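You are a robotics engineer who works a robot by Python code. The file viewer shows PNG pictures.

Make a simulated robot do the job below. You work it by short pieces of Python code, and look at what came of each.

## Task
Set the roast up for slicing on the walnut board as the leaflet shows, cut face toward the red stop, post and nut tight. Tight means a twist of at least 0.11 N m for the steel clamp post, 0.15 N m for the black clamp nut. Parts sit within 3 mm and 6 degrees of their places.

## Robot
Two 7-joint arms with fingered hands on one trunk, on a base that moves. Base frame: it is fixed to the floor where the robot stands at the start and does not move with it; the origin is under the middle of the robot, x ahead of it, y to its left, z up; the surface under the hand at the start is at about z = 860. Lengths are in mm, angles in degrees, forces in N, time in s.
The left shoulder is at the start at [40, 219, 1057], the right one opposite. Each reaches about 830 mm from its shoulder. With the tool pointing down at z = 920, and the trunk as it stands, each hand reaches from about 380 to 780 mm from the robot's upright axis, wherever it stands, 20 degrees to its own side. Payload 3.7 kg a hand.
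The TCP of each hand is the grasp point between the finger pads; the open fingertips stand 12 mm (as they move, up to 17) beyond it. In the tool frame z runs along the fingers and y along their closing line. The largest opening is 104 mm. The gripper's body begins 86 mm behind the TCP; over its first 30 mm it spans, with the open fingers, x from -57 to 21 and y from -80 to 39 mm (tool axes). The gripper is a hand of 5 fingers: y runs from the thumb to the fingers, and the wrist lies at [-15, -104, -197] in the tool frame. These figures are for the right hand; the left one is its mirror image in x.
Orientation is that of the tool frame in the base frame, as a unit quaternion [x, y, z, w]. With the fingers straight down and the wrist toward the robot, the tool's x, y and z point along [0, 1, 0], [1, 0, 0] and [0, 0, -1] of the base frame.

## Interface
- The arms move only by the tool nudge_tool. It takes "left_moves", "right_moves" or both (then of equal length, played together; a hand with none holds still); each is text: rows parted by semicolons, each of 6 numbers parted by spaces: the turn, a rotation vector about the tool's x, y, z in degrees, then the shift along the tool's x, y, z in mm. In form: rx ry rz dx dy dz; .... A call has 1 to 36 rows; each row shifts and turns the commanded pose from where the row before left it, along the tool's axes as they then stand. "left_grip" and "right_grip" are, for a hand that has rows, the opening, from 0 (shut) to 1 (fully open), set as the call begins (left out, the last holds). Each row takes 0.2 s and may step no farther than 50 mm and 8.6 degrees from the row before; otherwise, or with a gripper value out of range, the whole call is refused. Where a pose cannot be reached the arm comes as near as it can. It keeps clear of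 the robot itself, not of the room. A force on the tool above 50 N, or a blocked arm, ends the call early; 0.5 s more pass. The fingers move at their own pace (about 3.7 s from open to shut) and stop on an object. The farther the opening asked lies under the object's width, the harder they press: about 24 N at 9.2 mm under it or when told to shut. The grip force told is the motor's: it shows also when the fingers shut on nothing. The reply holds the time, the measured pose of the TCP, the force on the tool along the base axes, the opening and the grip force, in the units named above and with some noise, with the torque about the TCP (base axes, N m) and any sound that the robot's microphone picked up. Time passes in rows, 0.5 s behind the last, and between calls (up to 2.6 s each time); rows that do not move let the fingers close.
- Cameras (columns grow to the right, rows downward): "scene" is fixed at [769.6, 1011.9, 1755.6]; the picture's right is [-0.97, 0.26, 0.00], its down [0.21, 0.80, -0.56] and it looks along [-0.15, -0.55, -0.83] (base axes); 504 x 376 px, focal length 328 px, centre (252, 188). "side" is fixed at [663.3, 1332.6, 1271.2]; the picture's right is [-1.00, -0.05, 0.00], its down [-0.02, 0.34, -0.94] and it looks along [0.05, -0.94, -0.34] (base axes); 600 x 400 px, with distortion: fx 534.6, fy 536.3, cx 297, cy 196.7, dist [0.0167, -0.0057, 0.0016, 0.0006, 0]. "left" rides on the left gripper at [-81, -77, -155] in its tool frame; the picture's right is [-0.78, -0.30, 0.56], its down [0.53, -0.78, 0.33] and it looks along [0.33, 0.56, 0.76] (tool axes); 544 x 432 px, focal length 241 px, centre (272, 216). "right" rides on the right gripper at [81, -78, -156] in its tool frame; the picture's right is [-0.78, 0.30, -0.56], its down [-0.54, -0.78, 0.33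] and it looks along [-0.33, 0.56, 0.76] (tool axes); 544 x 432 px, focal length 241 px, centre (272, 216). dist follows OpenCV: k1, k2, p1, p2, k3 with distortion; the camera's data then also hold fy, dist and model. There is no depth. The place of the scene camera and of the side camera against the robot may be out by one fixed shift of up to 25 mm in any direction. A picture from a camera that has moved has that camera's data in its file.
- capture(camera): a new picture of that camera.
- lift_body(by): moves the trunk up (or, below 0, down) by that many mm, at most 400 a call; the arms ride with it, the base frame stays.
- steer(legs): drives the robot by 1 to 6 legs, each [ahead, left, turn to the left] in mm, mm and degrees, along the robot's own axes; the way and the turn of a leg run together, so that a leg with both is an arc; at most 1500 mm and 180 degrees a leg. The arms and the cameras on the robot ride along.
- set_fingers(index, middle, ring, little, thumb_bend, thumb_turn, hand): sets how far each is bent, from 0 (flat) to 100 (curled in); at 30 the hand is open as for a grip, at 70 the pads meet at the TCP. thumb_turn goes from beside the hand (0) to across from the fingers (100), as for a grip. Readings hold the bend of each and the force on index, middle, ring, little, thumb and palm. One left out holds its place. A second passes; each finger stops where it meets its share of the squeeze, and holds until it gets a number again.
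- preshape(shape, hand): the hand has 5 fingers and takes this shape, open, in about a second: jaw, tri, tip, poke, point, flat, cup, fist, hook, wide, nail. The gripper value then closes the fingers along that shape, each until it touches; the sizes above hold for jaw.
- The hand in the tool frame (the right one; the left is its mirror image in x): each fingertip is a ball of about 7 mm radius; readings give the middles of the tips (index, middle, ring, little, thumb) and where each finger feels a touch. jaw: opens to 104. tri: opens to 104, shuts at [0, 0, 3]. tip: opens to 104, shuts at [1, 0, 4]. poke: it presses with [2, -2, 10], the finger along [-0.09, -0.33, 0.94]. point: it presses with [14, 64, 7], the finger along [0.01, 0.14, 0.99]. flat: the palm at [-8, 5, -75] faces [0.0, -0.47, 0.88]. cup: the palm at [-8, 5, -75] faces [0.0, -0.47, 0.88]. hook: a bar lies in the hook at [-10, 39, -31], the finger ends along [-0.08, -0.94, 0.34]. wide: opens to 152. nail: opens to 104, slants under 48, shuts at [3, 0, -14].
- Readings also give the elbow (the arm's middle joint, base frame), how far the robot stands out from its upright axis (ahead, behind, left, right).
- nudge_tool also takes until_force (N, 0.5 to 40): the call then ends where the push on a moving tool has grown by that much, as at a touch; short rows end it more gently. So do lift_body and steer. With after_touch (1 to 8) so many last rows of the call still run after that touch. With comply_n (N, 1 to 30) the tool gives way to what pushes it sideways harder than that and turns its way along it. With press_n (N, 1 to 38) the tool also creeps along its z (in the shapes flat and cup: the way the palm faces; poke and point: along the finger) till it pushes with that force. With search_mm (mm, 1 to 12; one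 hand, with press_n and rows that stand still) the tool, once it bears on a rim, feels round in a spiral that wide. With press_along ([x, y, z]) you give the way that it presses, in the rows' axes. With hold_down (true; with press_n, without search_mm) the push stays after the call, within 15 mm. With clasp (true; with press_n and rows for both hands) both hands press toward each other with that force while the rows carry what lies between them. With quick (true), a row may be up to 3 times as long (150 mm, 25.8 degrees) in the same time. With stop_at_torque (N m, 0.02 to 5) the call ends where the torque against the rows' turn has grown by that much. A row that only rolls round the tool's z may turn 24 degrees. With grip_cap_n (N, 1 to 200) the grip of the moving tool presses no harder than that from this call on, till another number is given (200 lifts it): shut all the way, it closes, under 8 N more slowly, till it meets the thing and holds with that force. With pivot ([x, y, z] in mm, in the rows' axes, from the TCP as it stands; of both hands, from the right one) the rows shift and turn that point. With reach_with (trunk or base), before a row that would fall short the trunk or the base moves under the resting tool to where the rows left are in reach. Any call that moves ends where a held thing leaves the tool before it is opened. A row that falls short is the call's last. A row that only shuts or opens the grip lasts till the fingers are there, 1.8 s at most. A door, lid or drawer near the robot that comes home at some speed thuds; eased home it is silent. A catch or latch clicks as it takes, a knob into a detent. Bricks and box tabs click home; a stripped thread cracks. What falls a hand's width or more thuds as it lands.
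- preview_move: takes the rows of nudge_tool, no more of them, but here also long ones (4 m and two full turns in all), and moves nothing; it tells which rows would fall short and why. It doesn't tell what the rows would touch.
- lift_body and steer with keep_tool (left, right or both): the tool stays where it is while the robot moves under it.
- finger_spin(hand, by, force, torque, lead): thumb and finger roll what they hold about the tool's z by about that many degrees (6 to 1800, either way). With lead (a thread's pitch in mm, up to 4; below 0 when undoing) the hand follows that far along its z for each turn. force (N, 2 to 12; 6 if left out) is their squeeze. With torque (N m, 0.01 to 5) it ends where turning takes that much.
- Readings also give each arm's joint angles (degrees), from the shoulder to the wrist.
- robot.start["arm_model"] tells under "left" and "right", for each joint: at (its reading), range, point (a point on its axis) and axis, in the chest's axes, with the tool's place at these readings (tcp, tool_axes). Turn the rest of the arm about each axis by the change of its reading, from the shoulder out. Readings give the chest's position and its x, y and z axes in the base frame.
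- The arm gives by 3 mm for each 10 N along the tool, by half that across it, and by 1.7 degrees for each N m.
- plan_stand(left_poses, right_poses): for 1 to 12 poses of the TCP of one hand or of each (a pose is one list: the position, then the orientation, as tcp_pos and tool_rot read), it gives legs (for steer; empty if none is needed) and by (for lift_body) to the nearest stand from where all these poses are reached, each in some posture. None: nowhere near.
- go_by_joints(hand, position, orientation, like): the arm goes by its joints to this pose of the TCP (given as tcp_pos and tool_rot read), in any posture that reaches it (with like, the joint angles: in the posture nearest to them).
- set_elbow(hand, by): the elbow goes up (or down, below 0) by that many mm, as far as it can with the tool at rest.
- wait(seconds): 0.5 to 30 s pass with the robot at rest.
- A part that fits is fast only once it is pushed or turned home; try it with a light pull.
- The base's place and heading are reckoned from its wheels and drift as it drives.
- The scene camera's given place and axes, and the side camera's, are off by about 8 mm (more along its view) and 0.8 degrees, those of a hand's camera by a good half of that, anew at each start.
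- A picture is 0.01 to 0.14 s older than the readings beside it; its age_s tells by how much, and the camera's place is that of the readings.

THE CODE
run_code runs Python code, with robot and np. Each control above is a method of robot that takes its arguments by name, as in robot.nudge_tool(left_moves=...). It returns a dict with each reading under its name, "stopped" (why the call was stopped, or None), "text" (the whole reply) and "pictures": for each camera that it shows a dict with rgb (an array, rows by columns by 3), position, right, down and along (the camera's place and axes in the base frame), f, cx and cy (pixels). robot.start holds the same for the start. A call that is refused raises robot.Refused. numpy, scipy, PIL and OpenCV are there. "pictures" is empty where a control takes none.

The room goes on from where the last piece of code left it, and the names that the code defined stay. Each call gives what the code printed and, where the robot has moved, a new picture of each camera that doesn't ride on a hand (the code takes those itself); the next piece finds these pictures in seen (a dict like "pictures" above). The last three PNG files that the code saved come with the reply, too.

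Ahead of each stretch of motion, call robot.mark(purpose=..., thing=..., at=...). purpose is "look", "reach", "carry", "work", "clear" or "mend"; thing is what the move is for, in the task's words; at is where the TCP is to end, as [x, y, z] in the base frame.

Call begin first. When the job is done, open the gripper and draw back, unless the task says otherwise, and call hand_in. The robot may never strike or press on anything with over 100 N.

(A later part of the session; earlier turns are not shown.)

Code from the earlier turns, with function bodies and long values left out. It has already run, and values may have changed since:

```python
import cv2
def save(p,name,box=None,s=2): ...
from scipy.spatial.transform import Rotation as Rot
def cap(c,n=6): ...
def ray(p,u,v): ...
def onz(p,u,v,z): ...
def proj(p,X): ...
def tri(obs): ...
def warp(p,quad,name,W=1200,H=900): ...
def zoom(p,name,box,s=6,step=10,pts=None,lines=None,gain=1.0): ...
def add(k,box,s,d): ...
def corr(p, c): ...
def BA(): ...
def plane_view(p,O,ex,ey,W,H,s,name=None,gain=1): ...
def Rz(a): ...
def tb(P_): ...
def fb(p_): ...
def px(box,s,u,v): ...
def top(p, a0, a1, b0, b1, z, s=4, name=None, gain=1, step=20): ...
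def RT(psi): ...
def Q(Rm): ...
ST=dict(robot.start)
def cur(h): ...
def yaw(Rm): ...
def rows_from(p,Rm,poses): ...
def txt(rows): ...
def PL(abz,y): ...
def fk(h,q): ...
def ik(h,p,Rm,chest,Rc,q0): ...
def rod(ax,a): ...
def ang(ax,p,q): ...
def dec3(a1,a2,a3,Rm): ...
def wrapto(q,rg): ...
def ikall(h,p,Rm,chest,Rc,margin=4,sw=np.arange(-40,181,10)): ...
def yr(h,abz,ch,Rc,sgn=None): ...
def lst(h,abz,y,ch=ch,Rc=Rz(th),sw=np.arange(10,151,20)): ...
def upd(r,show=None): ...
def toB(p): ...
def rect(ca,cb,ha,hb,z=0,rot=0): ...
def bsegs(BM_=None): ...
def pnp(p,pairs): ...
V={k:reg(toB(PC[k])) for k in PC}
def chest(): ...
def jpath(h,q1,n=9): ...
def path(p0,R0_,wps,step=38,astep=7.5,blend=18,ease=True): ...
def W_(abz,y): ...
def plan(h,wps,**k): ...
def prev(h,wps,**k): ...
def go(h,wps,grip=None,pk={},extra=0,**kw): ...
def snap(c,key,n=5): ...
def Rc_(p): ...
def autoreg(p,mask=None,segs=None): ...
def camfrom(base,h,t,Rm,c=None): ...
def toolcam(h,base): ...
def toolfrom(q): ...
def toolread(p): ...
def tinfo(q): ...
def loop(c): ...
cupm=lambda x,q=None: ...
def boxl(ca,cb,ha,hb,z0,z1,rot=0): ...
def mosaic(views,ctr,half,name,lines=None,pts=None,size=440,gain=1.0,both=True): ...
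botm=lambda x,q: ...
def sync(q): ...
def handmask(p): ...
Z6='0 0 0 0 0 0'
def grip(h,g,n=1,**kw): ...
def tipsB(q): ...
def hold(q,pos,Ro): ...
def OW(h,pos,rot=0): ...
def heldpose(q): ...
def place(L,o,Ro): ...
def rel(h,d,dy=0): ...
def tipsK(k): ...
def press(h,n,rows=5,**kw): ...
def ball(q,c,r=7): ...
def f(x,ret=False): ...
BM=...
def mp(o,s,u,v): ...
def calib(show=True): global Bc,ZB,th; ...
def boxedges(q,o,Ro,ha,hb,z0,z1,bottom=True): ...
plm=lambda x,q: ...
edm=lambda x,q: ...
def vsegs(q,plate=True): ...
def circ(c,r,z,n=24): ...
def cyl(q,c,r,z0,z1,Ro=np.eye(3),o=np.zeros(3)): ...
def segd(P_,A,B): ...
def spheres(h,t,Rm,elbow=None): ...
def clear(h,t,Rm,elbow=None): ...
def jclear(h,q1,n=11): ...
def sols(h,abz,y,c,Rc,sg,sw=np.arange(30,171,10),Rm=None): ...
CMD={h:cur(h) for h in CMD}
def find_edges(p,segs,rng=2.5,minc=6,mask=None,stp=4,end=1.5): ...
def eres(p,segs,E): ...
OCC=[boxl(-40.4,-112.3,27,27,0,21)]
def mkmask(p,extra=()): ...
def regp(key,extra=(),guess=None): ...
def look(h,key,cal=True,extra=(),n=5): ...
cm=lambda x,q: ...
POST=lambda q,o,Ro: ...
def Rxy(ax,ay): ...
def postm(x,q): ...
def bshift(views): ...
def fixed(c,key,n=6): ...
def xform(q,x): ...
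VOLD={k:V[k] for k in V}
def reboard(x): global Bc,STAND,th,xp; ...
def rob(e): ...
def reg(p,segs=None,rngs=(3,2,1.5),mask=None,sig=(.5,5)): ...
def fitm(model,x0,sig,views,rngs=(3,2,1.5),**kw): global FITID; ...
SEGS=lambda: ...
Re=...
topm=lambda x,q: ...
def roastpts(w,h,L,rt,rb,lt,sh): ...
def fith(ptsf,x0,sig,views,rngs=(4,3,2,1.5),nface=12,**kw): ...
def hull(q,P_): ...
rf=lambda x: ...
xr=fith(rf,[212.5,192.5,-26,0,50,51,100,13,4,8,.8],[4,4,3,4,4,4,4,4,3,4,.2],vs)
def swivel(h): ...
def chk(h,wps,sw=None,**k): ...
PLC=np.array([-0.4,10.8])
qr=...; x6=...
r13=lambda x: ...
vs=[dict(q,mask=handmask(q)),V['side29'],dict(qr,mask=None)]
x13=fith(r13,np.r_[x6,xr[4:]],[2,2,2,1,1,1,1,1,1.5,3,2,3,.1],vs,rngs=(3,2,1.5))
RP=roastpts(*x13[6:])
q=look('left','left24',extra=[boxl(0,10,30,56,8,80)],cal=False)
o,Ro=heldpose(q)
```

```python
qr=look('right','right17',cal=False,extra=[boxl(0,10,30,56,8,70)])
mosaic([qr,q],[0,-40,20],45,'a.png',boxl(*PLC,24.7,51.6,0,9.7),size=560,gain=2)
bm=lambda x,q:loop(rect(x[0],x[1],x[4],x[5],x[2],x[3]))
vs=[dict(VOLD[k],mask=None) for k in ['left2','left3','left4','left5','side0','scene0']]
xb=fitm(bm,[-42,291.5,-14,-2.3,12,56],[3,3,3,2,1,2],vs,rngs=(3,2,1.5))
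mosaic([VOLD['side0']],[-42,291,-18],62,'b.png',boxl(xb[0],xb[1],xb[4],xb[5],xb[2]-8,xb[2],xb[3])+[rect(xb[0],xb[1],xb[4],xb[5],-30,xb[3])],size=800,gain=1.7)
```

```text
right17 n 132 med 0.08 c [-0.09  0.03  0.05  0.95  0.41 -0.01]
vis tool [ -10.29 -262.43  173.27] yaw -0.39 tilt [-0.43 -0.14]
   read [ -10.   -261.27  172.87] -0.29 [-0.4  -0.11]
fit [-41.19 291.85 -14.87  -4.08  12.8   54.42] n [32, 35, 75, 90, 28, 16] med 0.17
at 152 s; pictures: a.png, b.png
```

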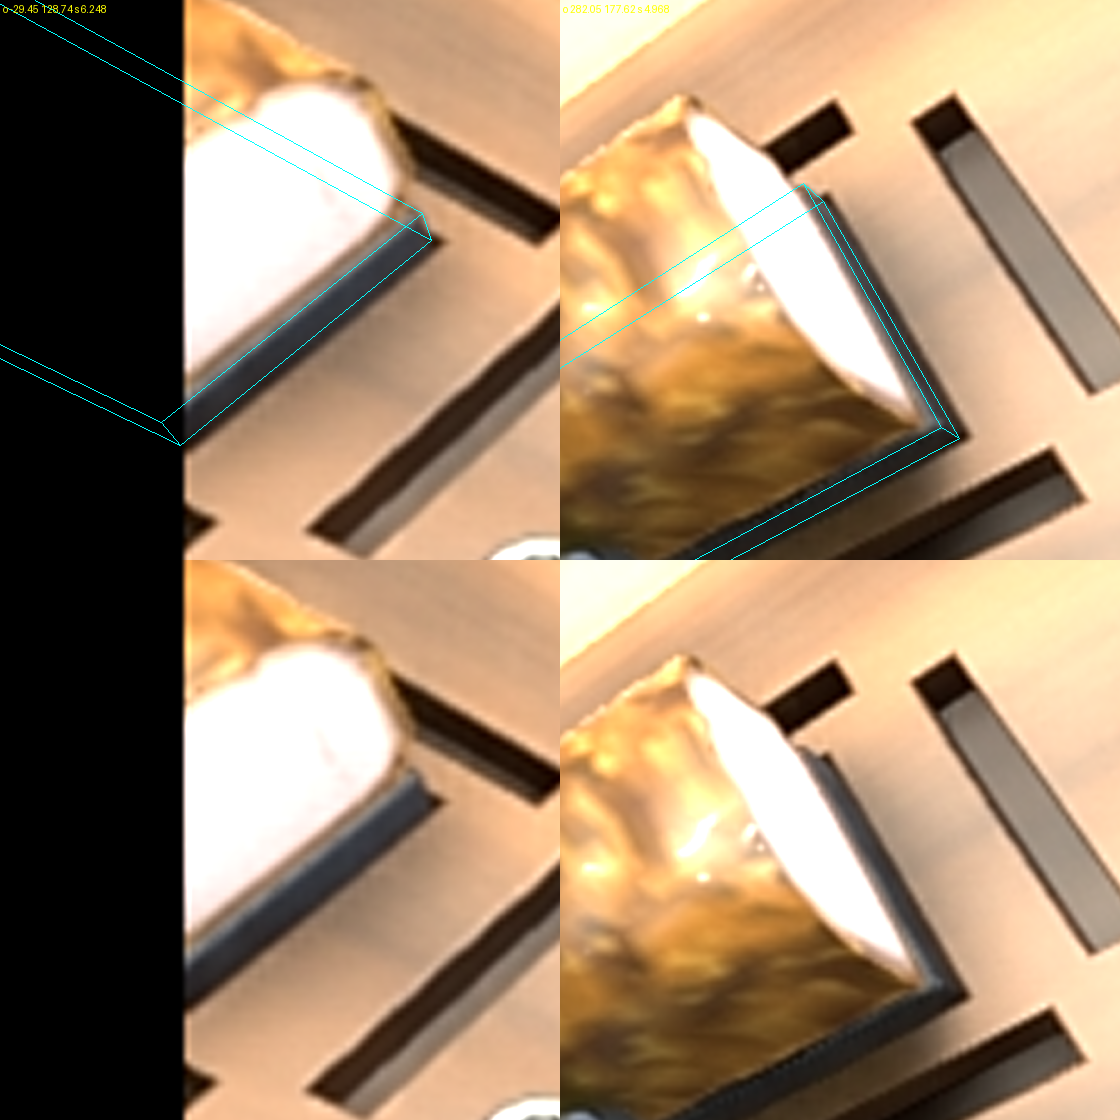

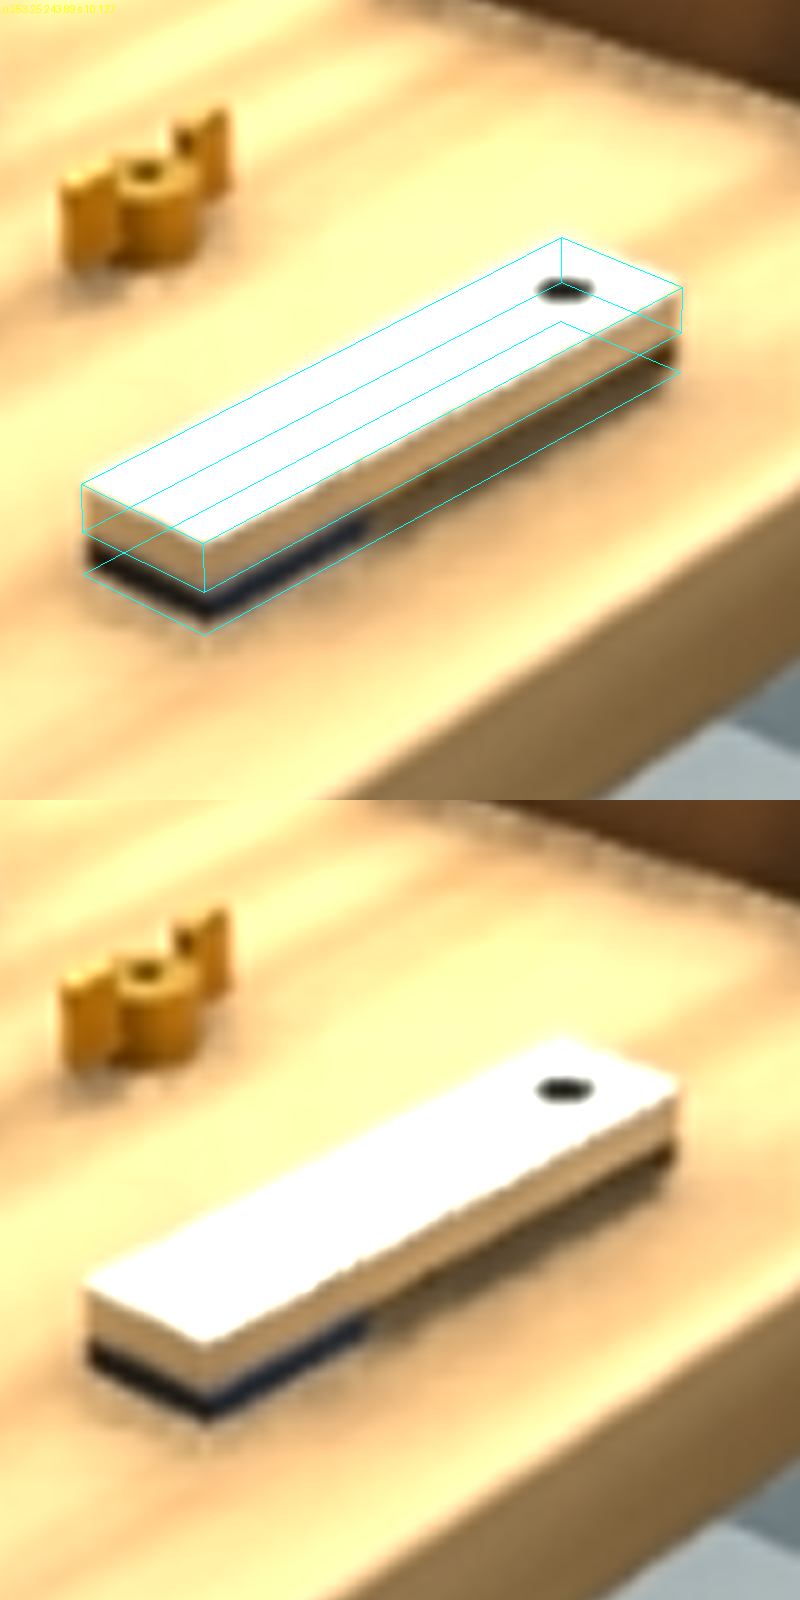

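```python
press('left',26,8)
q=look('left','left25',extra=[boxl(0,10,30,56,8,80)],cal=False)
o,Ro=heldpose(q);fixed('side','side32')
def shift(a,b,box):
    g=lambda p:cv2.cvtColor(p['rgb'].astype(np.float32),cv2.COLOR_RGB2GRAY)
    m=np.zeros(g(a).shape,np.uint8);m[box[1]:box[3],box[0]:box[2]]=1
    return cv2.findTransformECC(g(a),g(b),np.eye(2,3,dtype=np.float32),cv2.MOTION_TRANSLATION,(3,50,1e-5),m,1)[1][:,2]
print('roast shift px',shift(V['side30'],V['side31'],(348,192,372,220)),shift(V['side30'],V['side32'],(348,192,372,220)))
rk=lambda x,q:loop(rect(x[0],x[1],x[4],x[5],x[2],x[3]))
vs=[dict(VOLD['right0'],mask=None),dict(qr,mask=handmask(qr)),dict(V['left9'],mask=None),VOLD['side0'],VOLD['scene0'],dict(VOLD['left0'],mask=None),dict(VOLD['right3'],mask=handmask(qr))]
cmb=lambda x,q:boxedges(q,[x[0],x[1],0],Rz(x[3]),x[4],x[5],-8,x[2],bottom=False)
xk1=fitm(cmb,[112,-182.5,59,-.4,4,32],[3,3,3,2,.5,1],vs,rngs=(2,1.5,1))
xk2=fitm(cmb,[111.5,-267,59,-.4,4,32],[3,3,3,2,.5,1],vs[:6],rngs=(2,1.5,1))
xs=fitm(cmb,[172.5,-225,51,-.4,3.5,27],[3,3,3,2,.5,1],vs,rngs=(2,1.5,1))
mosaic([vs[0],vs[1],vs[2]],[140,-225,30],100,'a.png',lambda q:list(cmb(xk1,q))+list(cmb(xk2,q))+list(cmb(xs,q)),size=520)
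```

```text
t 154.3 stop None {'left_mean force': [0.14, 2.81, 21.32], 'left_touch': [[-7.4, 23.3, 4.2], [9.2, 22.8, 1.9], None, None, [1.1, -29.3, 2.7]], 'right_mean force': [-0.06, -0.14, -0.02], "left joints allow a turn about the tool's z of": [240.0, -90.0]}
 tcp [ 3.65 12.13 37.05] yaw -0.02 tilt [0.46 0.14] F [-1.16  2.73 24.7 ] T [ 0.01  0.26 -0.02]
 w 43.4 gf 23.6 ff [11.6, 12.5, 0.0, 0.1, 26.0, 0.0] q [83.3, 22.7, -93.8, 116.9, 44.4, -91.6, 96.7]
left25 n 259 med 0.10 c [ 0.13  0.11 -0.01  1.41  1.07 -0.12]
vis tool [ 2.23 11.15 35.83] yaw -0.14 tilt [ 0.56 -0.02]
   read [ 3.26 12.21 37.03] -0.04 [0.51 0.11]
held obj at [ 0.69 10.68 10.64] rot [-0.68 -0.5  -0.29]
roast shift px [-0.04 -0.03] [-0.08 -0.01]
fit [ 111.73 -182.16   58.13   -0.32    4.19   32.2 ] n [29, 35, 34, 17, 8, 39, 48] med 0.17
fit [ 110.75 -267.62   57.71   -0.7     4.12   32.02] n [29, 23, 32, 11, 8, 10] med 0.12
fit [ 171.42 -225.96   50.54   -0.25    3.78   27.33] n [23, 24, 22, 10, 5, 29, 30] med 0.16
at 154 s; pictures: scene, side, a.png
```

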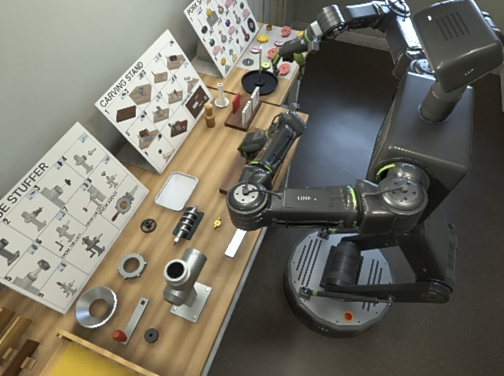

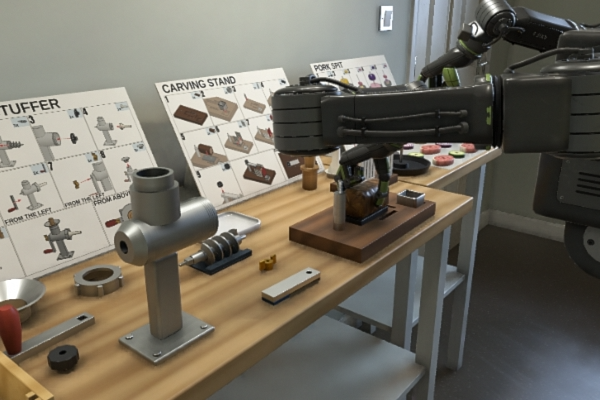

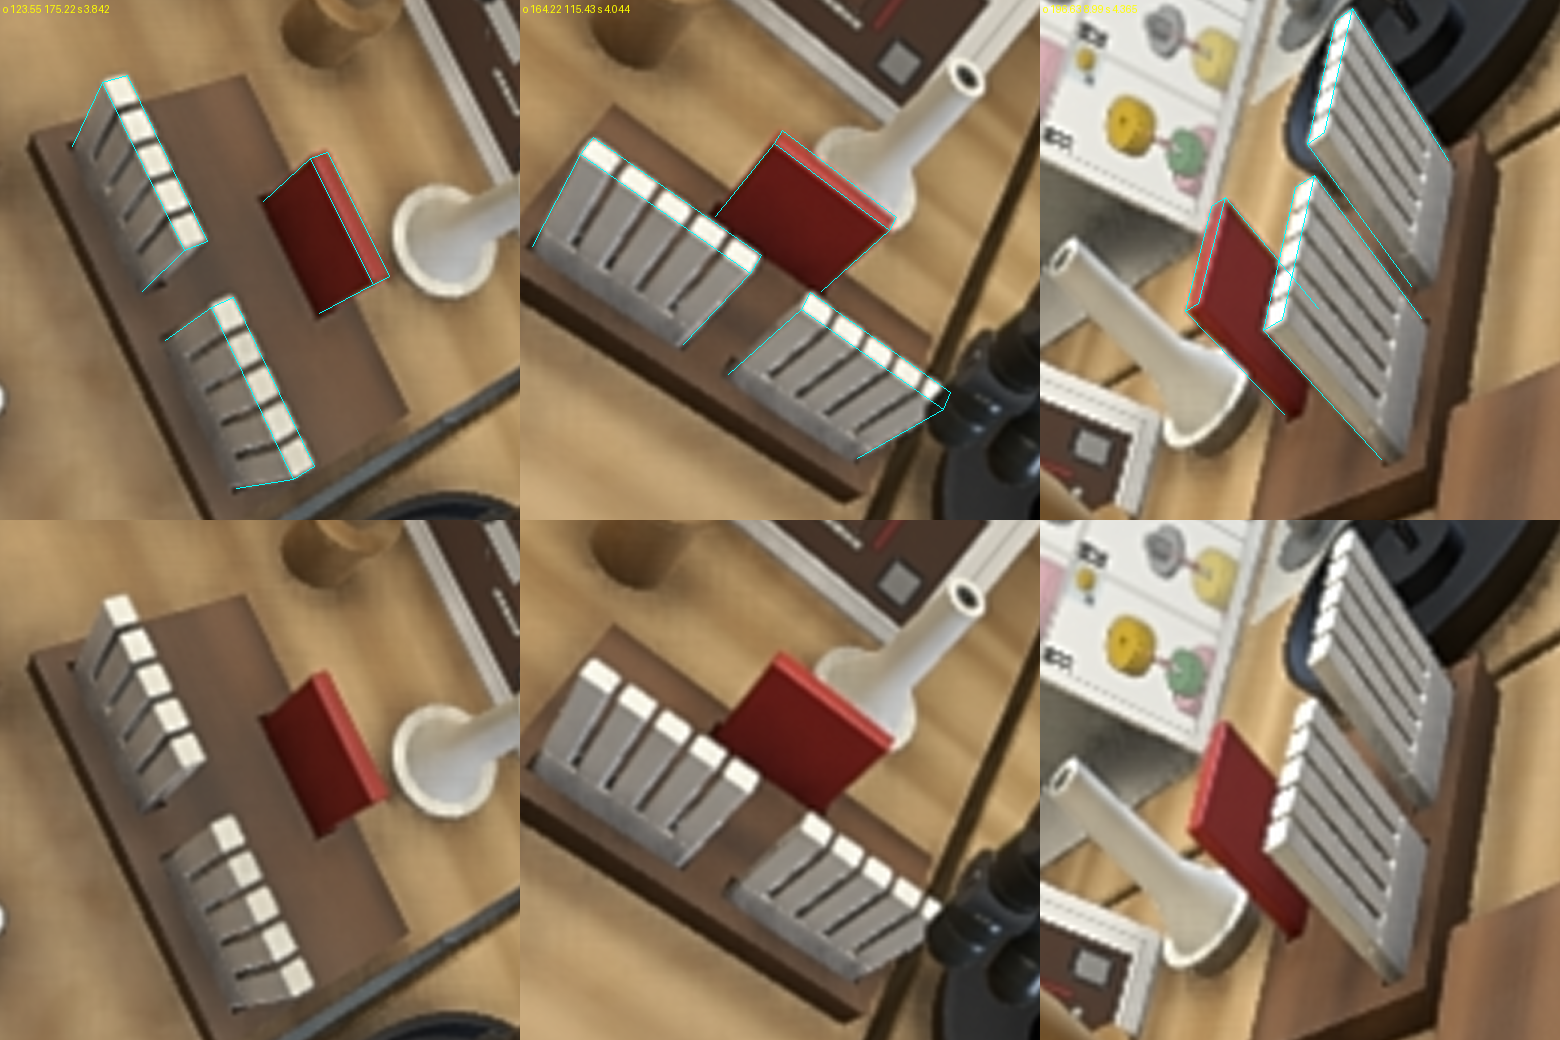

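```python
OCC.append(boxl(0,10.5,28,54,0,66))
robot.mark(purpose='clear',thing='roast',at=list(fb([-30,250,170])))
upd(robot.nudge_tool(left_moves='0 0 0 0 0 -4; 0 0 0 0 0 -3.5; '+Z6,left_grip=0.70),'left');CMD['left']=cur('left')
def go2(wl,wr,gl=None,gr=None,pl={},pr={},delay=0,**kw):
    a=plan('left',wl,**pl);b=[np.zeros(6)]*delay+plan('right',wr,**pr);n=max(len(a),len(b))
    a+=[np.zeros(6)]*(n-len(a));b+=[np.zeros(6)]*(n-len(b));k={}
    if gl is not None: k['left_grip']=gl
    if gr is not None: k['right_grip']=gr
    r=upd(robot.nudge_tool(left_moves=txt(a),right_moves=txt(b),**k,**kw),'left');upd(r,'right')
    for h,w in(('left',wl),('right',wr)): CMD[h]=w[-1] if r['stopped'] is None else cur(h)
    return r
sync(qr)
wl=[W_([1,10,140],0),W_([-30,250,170],-30)];wr=[W_([xk1[0]+1,xk1[1],115],-.3),W_([xk1[0]+1,xk1[1],88],-.3)]
chk('left',wl,step=34,blend=10);chk('right',wr,step=22)
robot.mark(purpose='reach',thing='first guide comb',at=list(fb([xk1[0]+1,xk1[1],55])))
go2(wl,wr,gr=0.28,pl=dict(step=34,blend=10),pr=dict(step=22,blend=10),delay=3)
q=look('right','right18',cal=False);ql=look('left','left26')
xk=fitm(cmb,xk1,[3,3,2,2,.2,.3],[q],rngs=(3,2,1.5,1))
zoom(ql,'a.png',(0,0,544,432),2,step=40,lines=list(SEGS()))
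mosaic([q,fixed('side','side33')],[*xk[:2],45],70,'b.png',lambda q:list(cmb(xk,q))+[ball(q,tipsB(V['right18'])[i]) for i in(0,1,4)],size=600,both=False)
```

```text
t 155.4 stop None {'left_touch': [None, None, [29.3, 15.3, -29.0], None, None], "left joints allow a turn about the tool's z of": [240.0, -90.0]}
 tcp [ 3.08 12.96 32.15] yaw -0.13 tilt [0.47 0.66] F [ 0.16 -1.47  4.8 ] T [ 0.13 -0.07 -0.02]
 w 72.4 gf 0.0 ff [0.1, 0.0, 4.4, 0.1, 0.0, 0.0] q [83.0, 22.7, -94.1, 117.3, 44.1, -92.1, 96.9]
sw 89 [('post', 6, 37), ('post', 4, 49), ('post', 2, 59), ('post', 2, 69), ('post', 2, 61), ('post', 0, 55), ('post', 0, 52), ('post', 0, 61), ('post', 0, 78), ('post', 0, 101), ('post', 0, 118), ('barrel', 1, 123)] elbow end [-312.69  527.73  334.28]
sw 83 [('spit', 2, 114), ('spit', 2, 114), ('spit', 4, 113), ('spit', 4, 115), ('spit', 4, 119), ('horn', 2, 109), ('horn', 2, 93), ('horn', 2, 79), ('horn', 2, 67), ('horn', 2, 60), ('horn', 2, 58)] elbow end [-169.64 -426.69  246.1 ]
t 159.1 stop None {"left joints allow a turn about the tool's z of": [190.0, -160.0], "right joints allow a turn about the tool's z of": [140.0, -30.0]}
 tcp [-29.62 251.69 168.35] yaw -29.65 tilt [-0.39 -0.26] F [-0.03  0.22  0.8 ] T [-0.01 -0.03 -0.02]
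 w 72.1 gf 0.2 ff [0.1, 0.1, 0.0, 0.1, 0.0, 0.0] q [90.8, 78.6, -72.6, 128.3, 87.3, -70.0, 24.2]
t 159.1 stop None {"left joints allow a turn about the tool's z of": [190.0, -160.0], "right joints allow a turn about the tool's z of": [140.0, -30.0]}
 tcp [ 112.6  -178.44   86.65] yaw -0.38 tilt [-0.31 -0.1 ] F [-0.26 -1.03  0.4 ] T [ 0.01  0.03 -0.02]
 w 28.4 gf 0.0 ff [0.0, 0.0, 0.0, 0.0, 0.0, 0.1] q [86.0, 44.3, -84.4, 102.9, -123.8, 73.7, -119.4]
right18 n 137 med 0.13 c [-0.01  0.06  0.04  1.07 -0.25  0.5 ]
vis tool [ 114.04 -179.67   86.8 ] yaw -0.35 tilt [-0.2  -0.05]
   read [ 113.23 -178.66   86.41] -0.30 [-0.23 -0.02]
left26 n 168 med 0.04 c [ 0.02 -0.01  0.05  0.74 -0.11  0.24]
vis tool [-29.61 250.79 168.01] yaw -29.68 tilt [-0.36 -0.26]
   read [-29.4  251.29 168.53] -29.63 [-0.37 -0.28]
fit [ 112.44 -182.1    57.65   -0.81    4.08   32.15] n [31] med 0.09
at 159 s; pictures: scene, side, a.png, b.png
```

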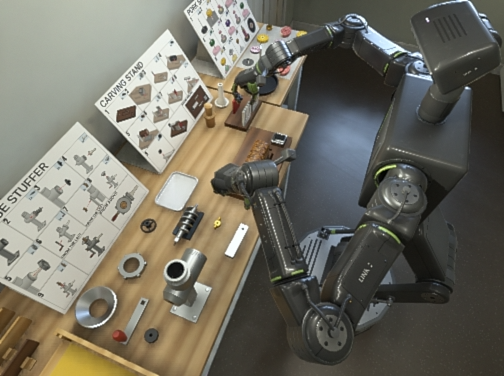

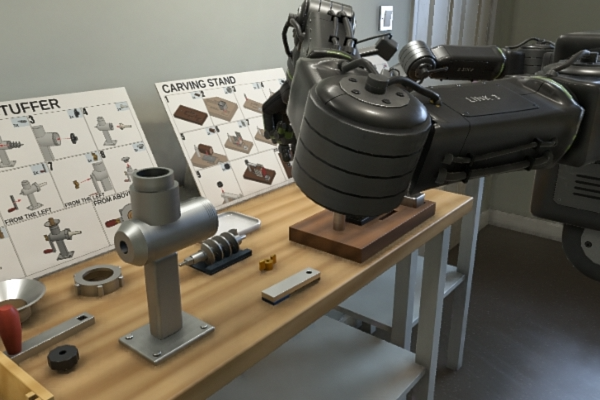

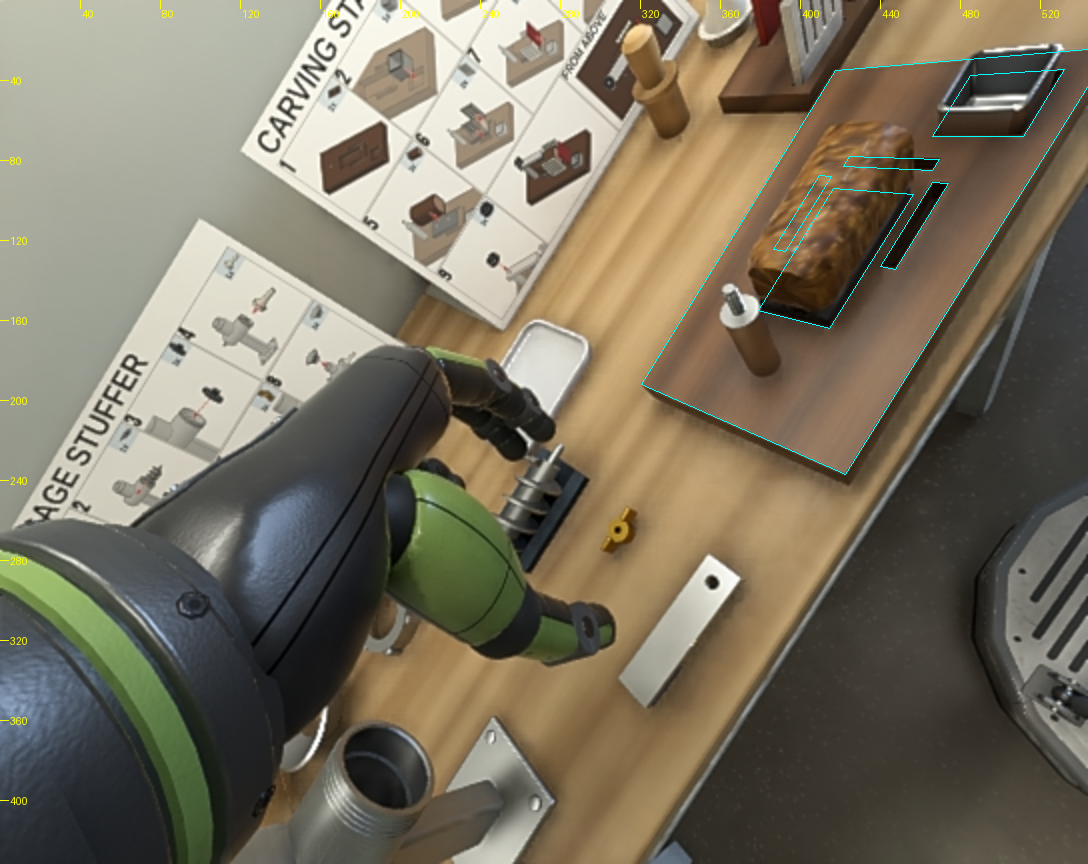

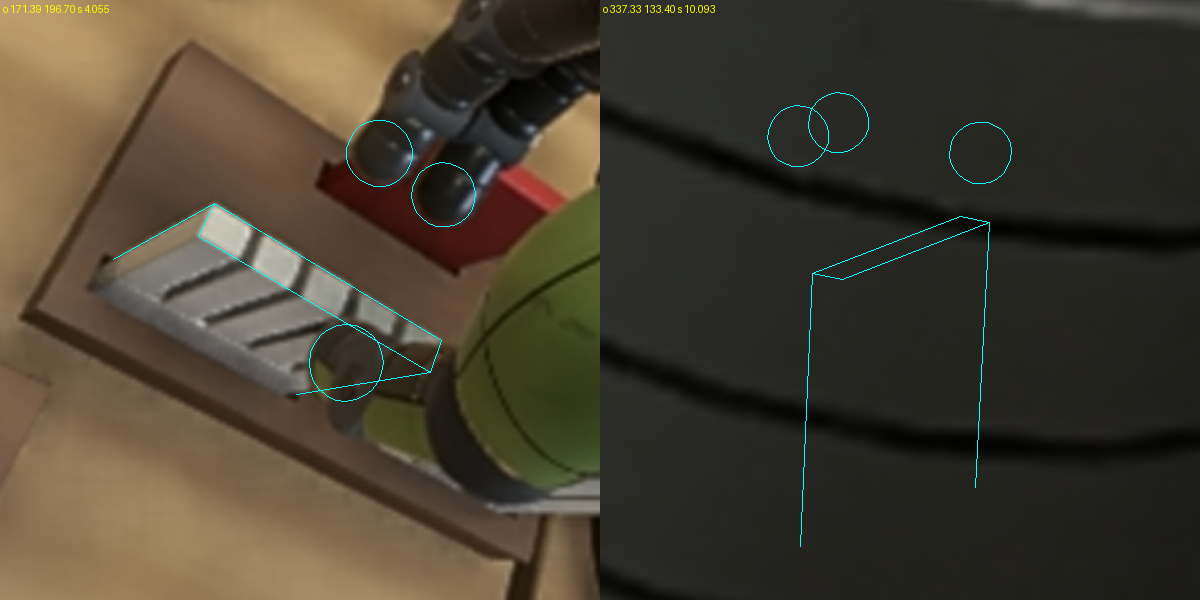

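```python
print(ST['right_fingertips'])
sync(q);g=[xk[0]+2.0,xk[1]]
go('right',[W_([*g,72],-.5),W_([*g,55],-.5)],pk=dict(step=14,blend=3))
q=look('right','right19',cal=False)
xk_=fitm(cmb,xk,[3,3,.5,2,.2,.3],[q],rngs=(3,2,1.5,1))
mosaic([q],[*xk[:2],35],65,'b.png',lambda q:list(cmb(xk_,q))+[ball(q,tipsB(V['right19'])[i]) for i in(0,1,4)],size=600)
```

```text
[[9.1, 20.8, 3.9], [-9.0, 21.2, 4.3], [-24.8, -6.4, -55.0], [-36.5, -8.7, -61.5], [0.4, -22.6, 2.8]]
t 161.0 stop None {"right joints allow a turn about the tool's z of": [150.0, -30.0]}
 tcp [ 113.16 -180.12   57.15] yaw -0.28 tilt [0.15 0.05] F [-0.46 -0.92  0.  ] T [-0.01  0.02 -0.03]
 w 28.4 gf 0.0 ff [0.1, 0.0, 0.0, 0.0, 0.1, 0.0] q [82.1, 44.7, -86.1, 102.6, -128.2, 69.9, -117.7]
 rows 4 meas-cmd [-1.29  1.98  2.15] [ 0.05 -0.15  0.22]
right19 n 122 med 0.13 c [ 0.    0.05  0.03  1.11 -0.37  1.05]
vis tool [ 114.74 -181.93   56.51] yaw -0.35 tilt [0.26 0.1 ]
   read [ 113.48 -180.79   56.46] -0.32 [0.22 0.12]
fit [ 112.53 -182.24   57.63   -0.83    3.99   32.15] n [31] med 0.04
at 161 s; pictures: scene, side, b.png
```

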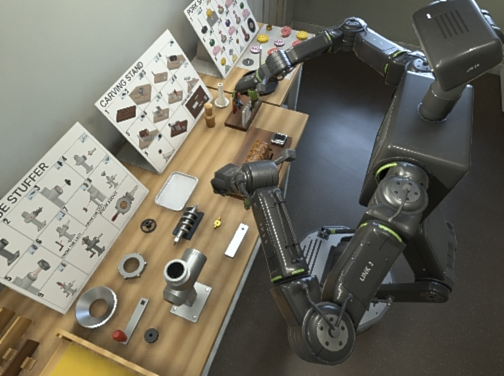

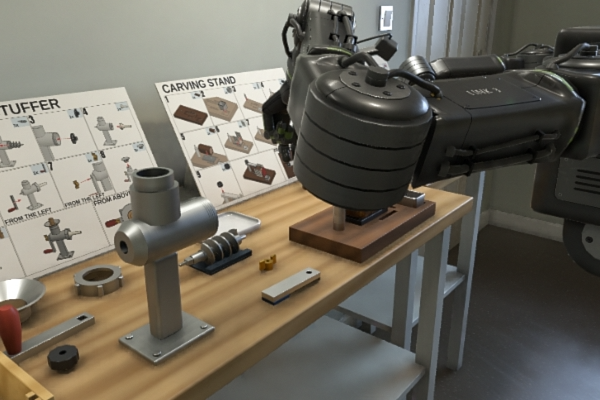

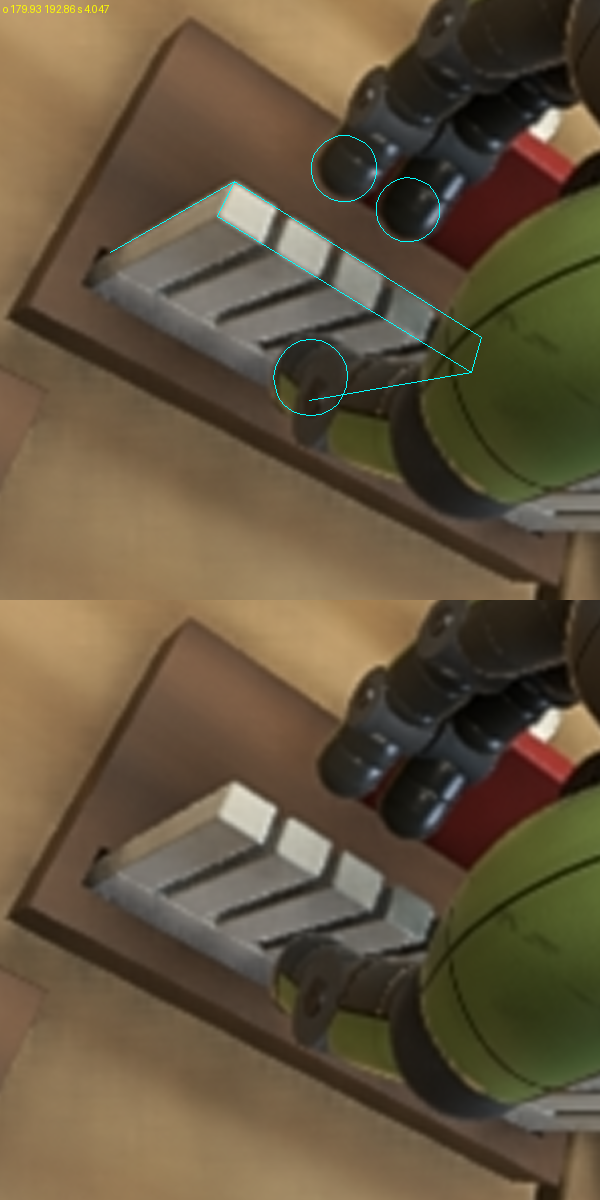

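```python
sync(q)
go('right',[rel('right',[0,0,-2],-0.2)],grip=0.0,grip_cap_n=12,extra=6);print(ST['right_fingertips'])
q=look('right','right20',cal=False)
# comb frame: origin in the middle of its top face
def comb(x,q,Hc=64,ha=4.0,hb=32,teeth=True,bottom=False):
    Ro=Re(x[3:6]);S=list(boxedges(q,x[:3],Ro,ha,hb,-Hc,0,bottom=bottom))
    return np.array(S)
c6=fitm(comb,[xk_[0],xk_[1],57.7,0,0,-.6],[3,1,.3,.5,2,2],[q],rngs=(3,2,1.5,1))
mosaic([q],[*xk[:2],35],65,'b.png',lambda q:list(comb(c6,q)),size=600)
```

```text
t 162.9 stop None {'left_mean force': [-0.12, -0.13, 0.18], 'right_mean force': [-0.25, 0.12, 0.0], 'right_touch': [[8.9, 3.4, 3.7], [-9.3, 3.1, 4.1], None, None, [-0.1, -4.8, 2.7]], "right joints allow a turn about the tool's z of": [150.0, -30.0]}
 tcp [ 112.95 -179.65   54.15] yaw -0.28 tilt [0.15 0.05] F [ 0.59 -0.68 -0.5 ] T [ 0.03  0.01 -0.01]
 w 3.5 gf 11.9 ff [5.7, 5.5, 0.1, 0.1, 11.3, 0.0] q [81.9, 44.6, -86.2, 102.8, -128.6, 69.9, -117.3]
 rows 7 meas-cmd [-1.79  2.27 -0.35] [-0.05  0.1   0.27]
[[8.2, 7.5, 4.1], [-9.6, 8.8, 4.1], [-25.3, -7.2, -60.9], [-35.8, -7.1, -66.6], [0.8, -9.9, 3.0]]
right20 n 127 med 0.11 c [-0.01  0.04  0.05  0.41 -0.26  1.01]
vis tool [ 113.76 -180.73   54.65] yaw -0.33 tilt [0.26 0.08]
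   read [ 112.86 -180.12   55.05] -0.28 [0.23 0.08]
fit [ 114.89 -182.11   57.7    -0.19    2.56   -1.51] n [30] med 0.10
at 163 s; pictures: scene, side, b.png
```

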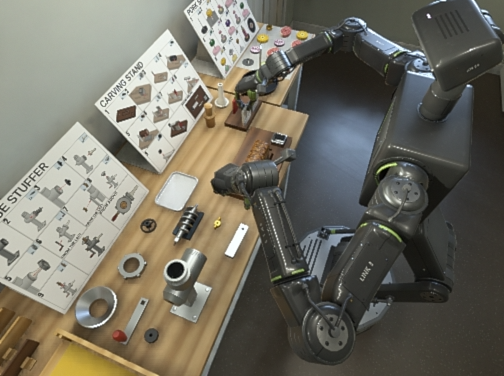

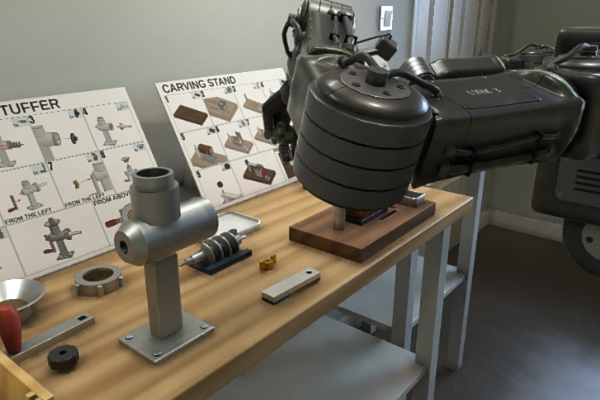

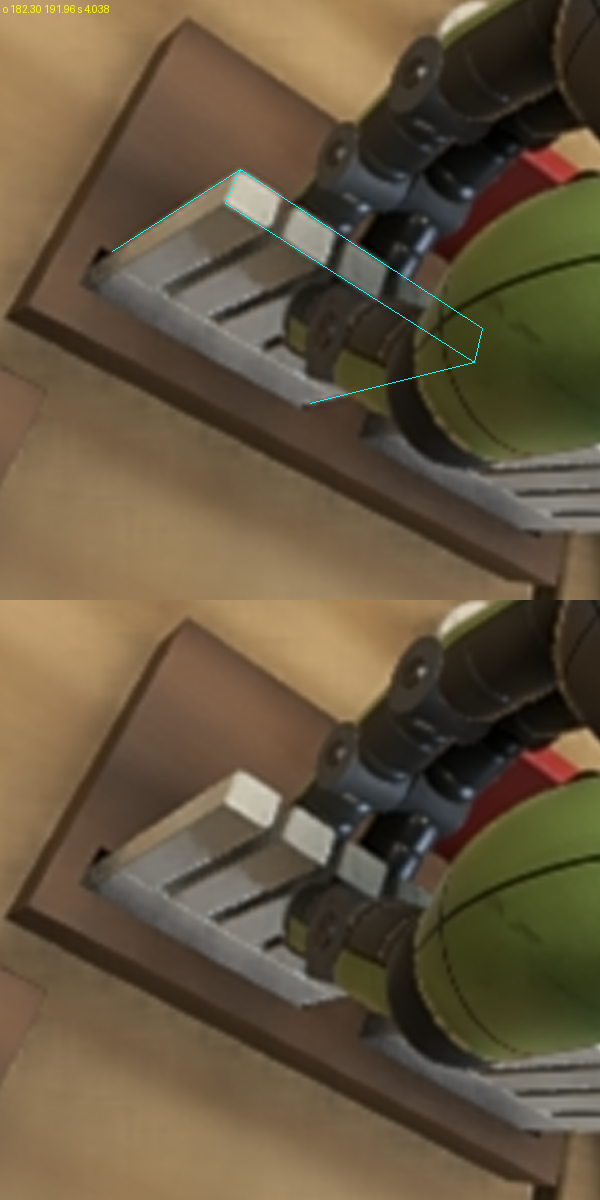

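```python
Ro=Re(c6[3:]);hold(q,c6[:3],Ro);sync(q)
robot.mark(purpose='carry',thing='first guide comb',at=list(OW('right',[37.2,-19.8,70])[0]))
w=[OW('right',c6[:3]+Ro[:,2]*22,Ro),OW('right',c6[:3]+Ro[:,2]*44,Ro),OW('right',[52,-95,100],0)]
go('right',w,pk=dict(step=16,blend=5),extra=1)
q=look('right','right21',extra=[boxl(52,-95,9,36,10,102)])
o,Ro=heldpose(q)
c6=fitm(comb,[*o,*Rot.from_matrix(Ro).as_euler('xyz',degrees=True)],[1.5,1,.4,2,3,2],[dict(q,mask=handmask(q))],rngs=(4,3,2,1.5,1))
ql=look('left','left27',cal=False)
mosaic([q,ql,fixed('scene','scene34')],o-[0,0,40],65,'b.png',lambda q:list(comb(c6,q,84,bottom=True)),size=520)
zoom(q,'a.png',(0,0,544,432),2,step=40,lines=list(SEGS()))
```

```text
held [-1.37  1.16 -3.04]
t 165.8 stop None {'right_touch': [[8.3, 3.0, 4.0], [-8.9, 2.0, 3.2], None, None, [0.0, -4.8, 2.5]], "right joints allow a turn about the tool's z of": [300.0, -50.0]}
 tcp [ 50.37 -92.59  96.85] yaw 1.00 tilt [2.46 0.03] F [ 0.55  0.26 -0.9 ] T [ 0.01 -0.01  0.01]
 w 3.2 gf 11.9 ff [5.8, 5.5, 0.0, 0.0, 11.3, 0.1] q [85.9, 36.5, -85.2, 116.7, -130.5, 84.6, -102.1]
 rows 13 meas-cmd [-0.6   1.05 -0.06] [-0.24  0.36 -0.18]
right21 n 178 med 0.11 c [-0.14  0.02  0.1   0.37 -0.25  0.16]
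vis tool [ 50.56 -93.53  96.64] yaw 0.84 tilt [2.45 0.07]
   read [ 50.58 -93.09  96.56] 1.00 [2.51 0.07]
held obj at [ 51.61 -94.89  99.72] rot [-0.2   0.38 -0.35]
fit [ 51.63 -94.63  99.7   -1.11   1.36   0.89] n [29] med 0.07
left27 n 166 med 0.04 c [ 0.02 -0.01  0.03  0.74 -0.08  0.23]
vis tool [-29.99 250.42 167.6 ] yaw -29.66 tilt [-0.36 -0.29]
   read [-29.77 250.91 168.12] -29.63 [-0.38 -0.3 ]
at 166 s; pictures: scene, side, b.png, a.png
```

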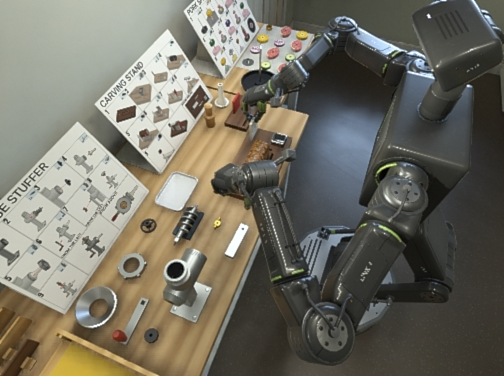

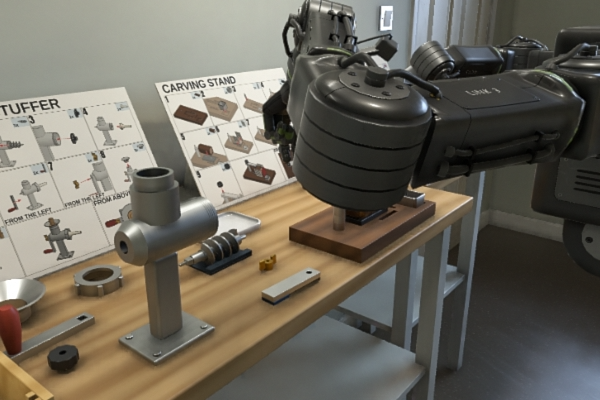

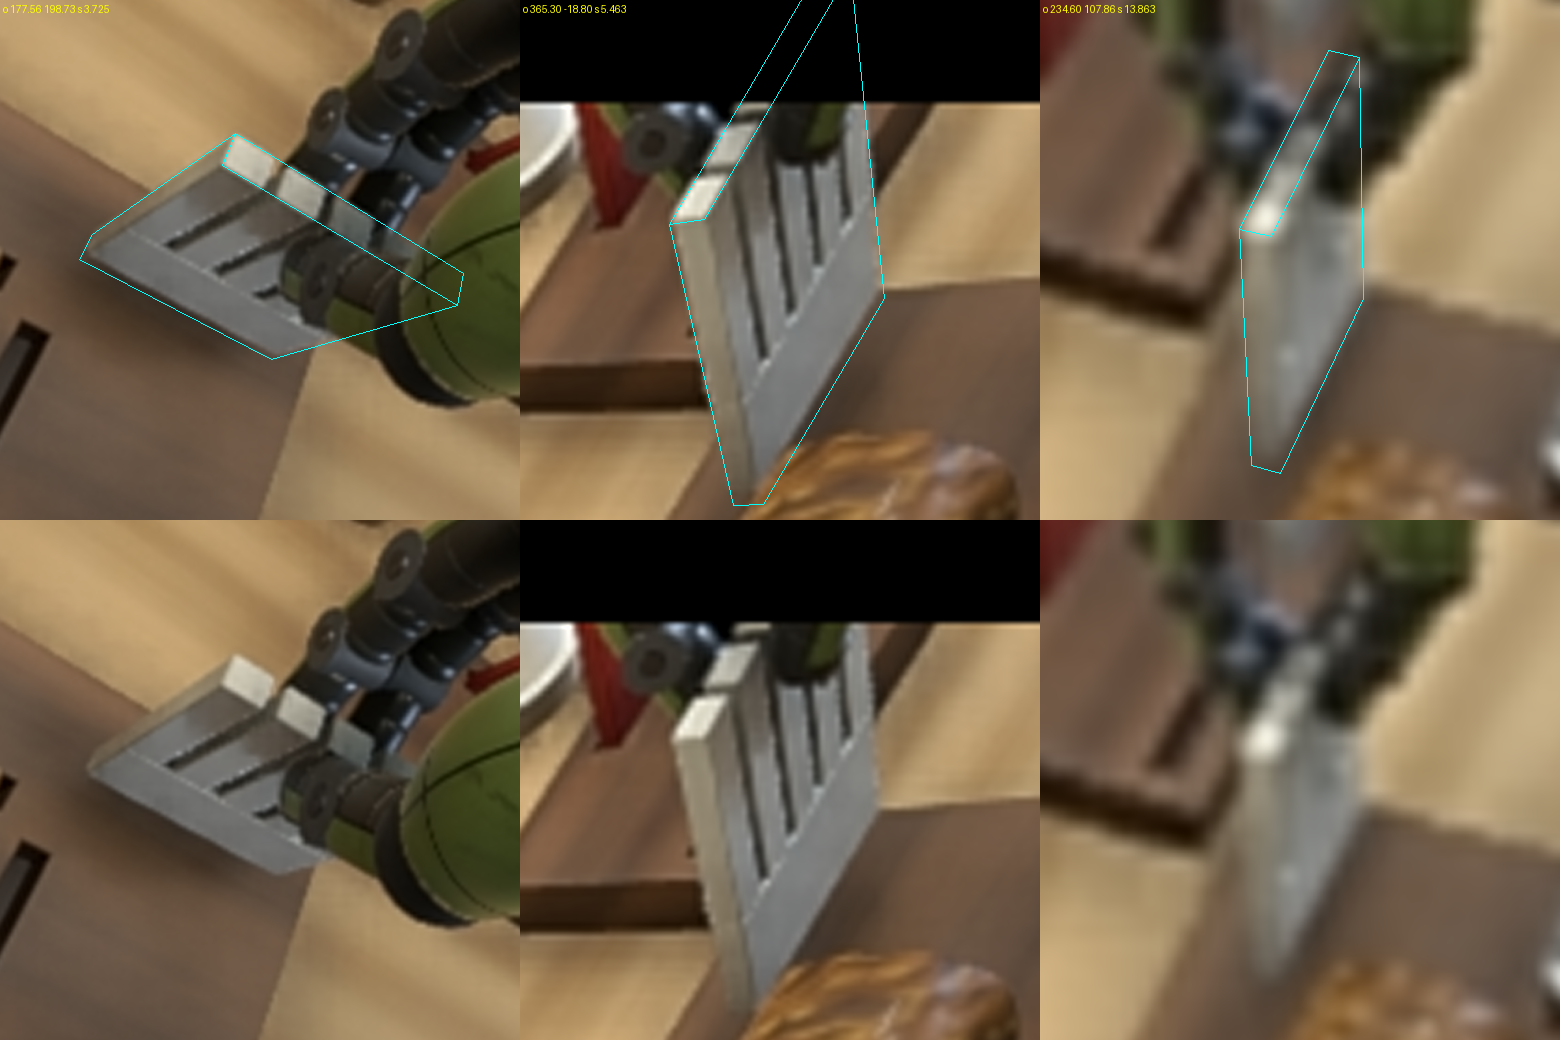

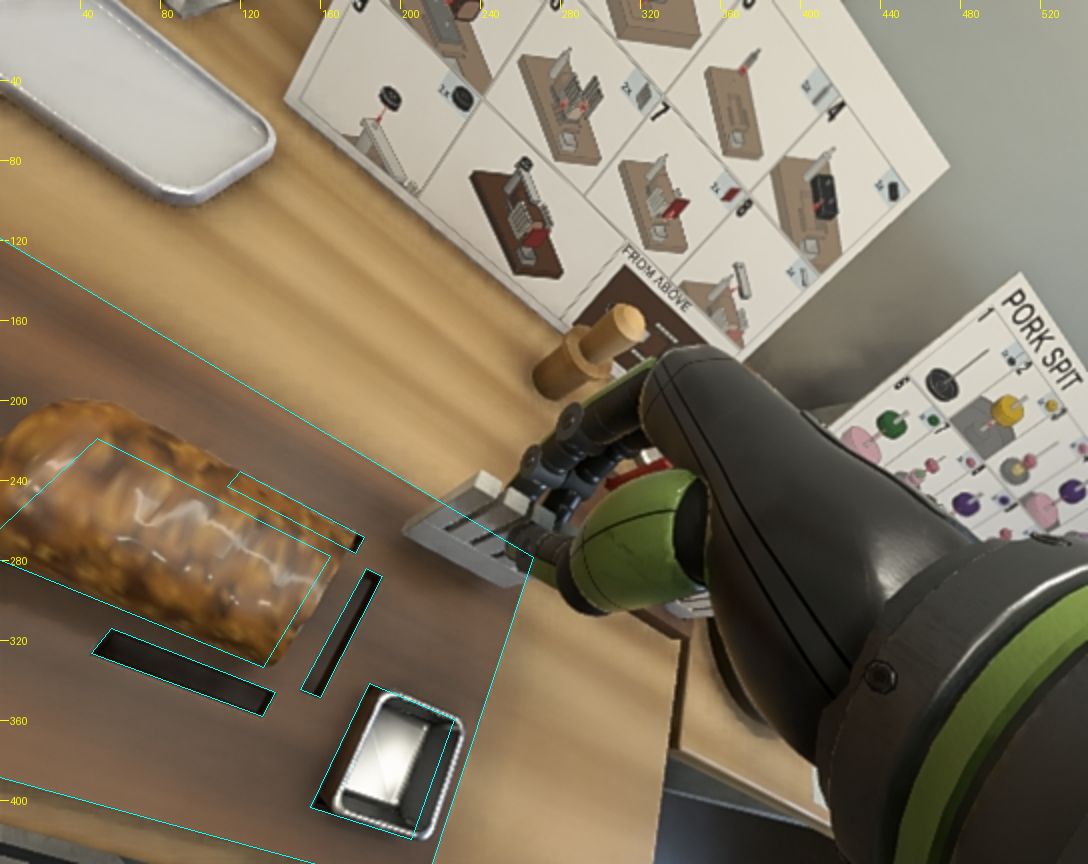

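```python
def gripmask(q):
    m=np.zeros((432,544),np.uint8);cv2.fillPoly(m,[np.array([[251,262],[262,259],[284,266],[284,250],[300,228],[544,228],[544,432],[330,432],[285,308],[268,292],[252,284]])],1);return m>0
c9m=lambda x,q:comb(x,q,x[6],x[7],x[8],bottom=True)
vs=[dict(q,mask=gripmask(q)),dict(ql,mask=mkmask(ql)),V['scene34']]
c9=fitm(c9m,np.r_[c6,81,3.8,31.7],[1.5,1.5,1,2,3,2,3,.3,.5],vs,rngs=(2,1.5,1),stp=3)
print('bottom',c9[:3]-Re(c9[3:6])[:,2]*c9[6])
mosaic(vs,o-[0,0,40],55,'b.png',lambda q:list(c9m(c9,q)),size=520,gain=1.3,both=False)
for nm,ab,k,uv in [('near slot',(-32.7,12.9),'left24',None)]: pass
mosaic([VOLD['right6'],V['left16']],[-37,-20,-8],45,'a.png',boxl(*BM[3],-12,0)+[rect(*BM[3],-16)],size=600,gain=2.5)
```

```text
fit [ 50.92 -94.35 100.73  -0.99   0.61   0.64  80.87   3.92  31.86] n [63, 44, 15] med 0.08
bottom [ 50.07 -95.75  19.88]
at 166 s; pictures: b.png, a.png
```

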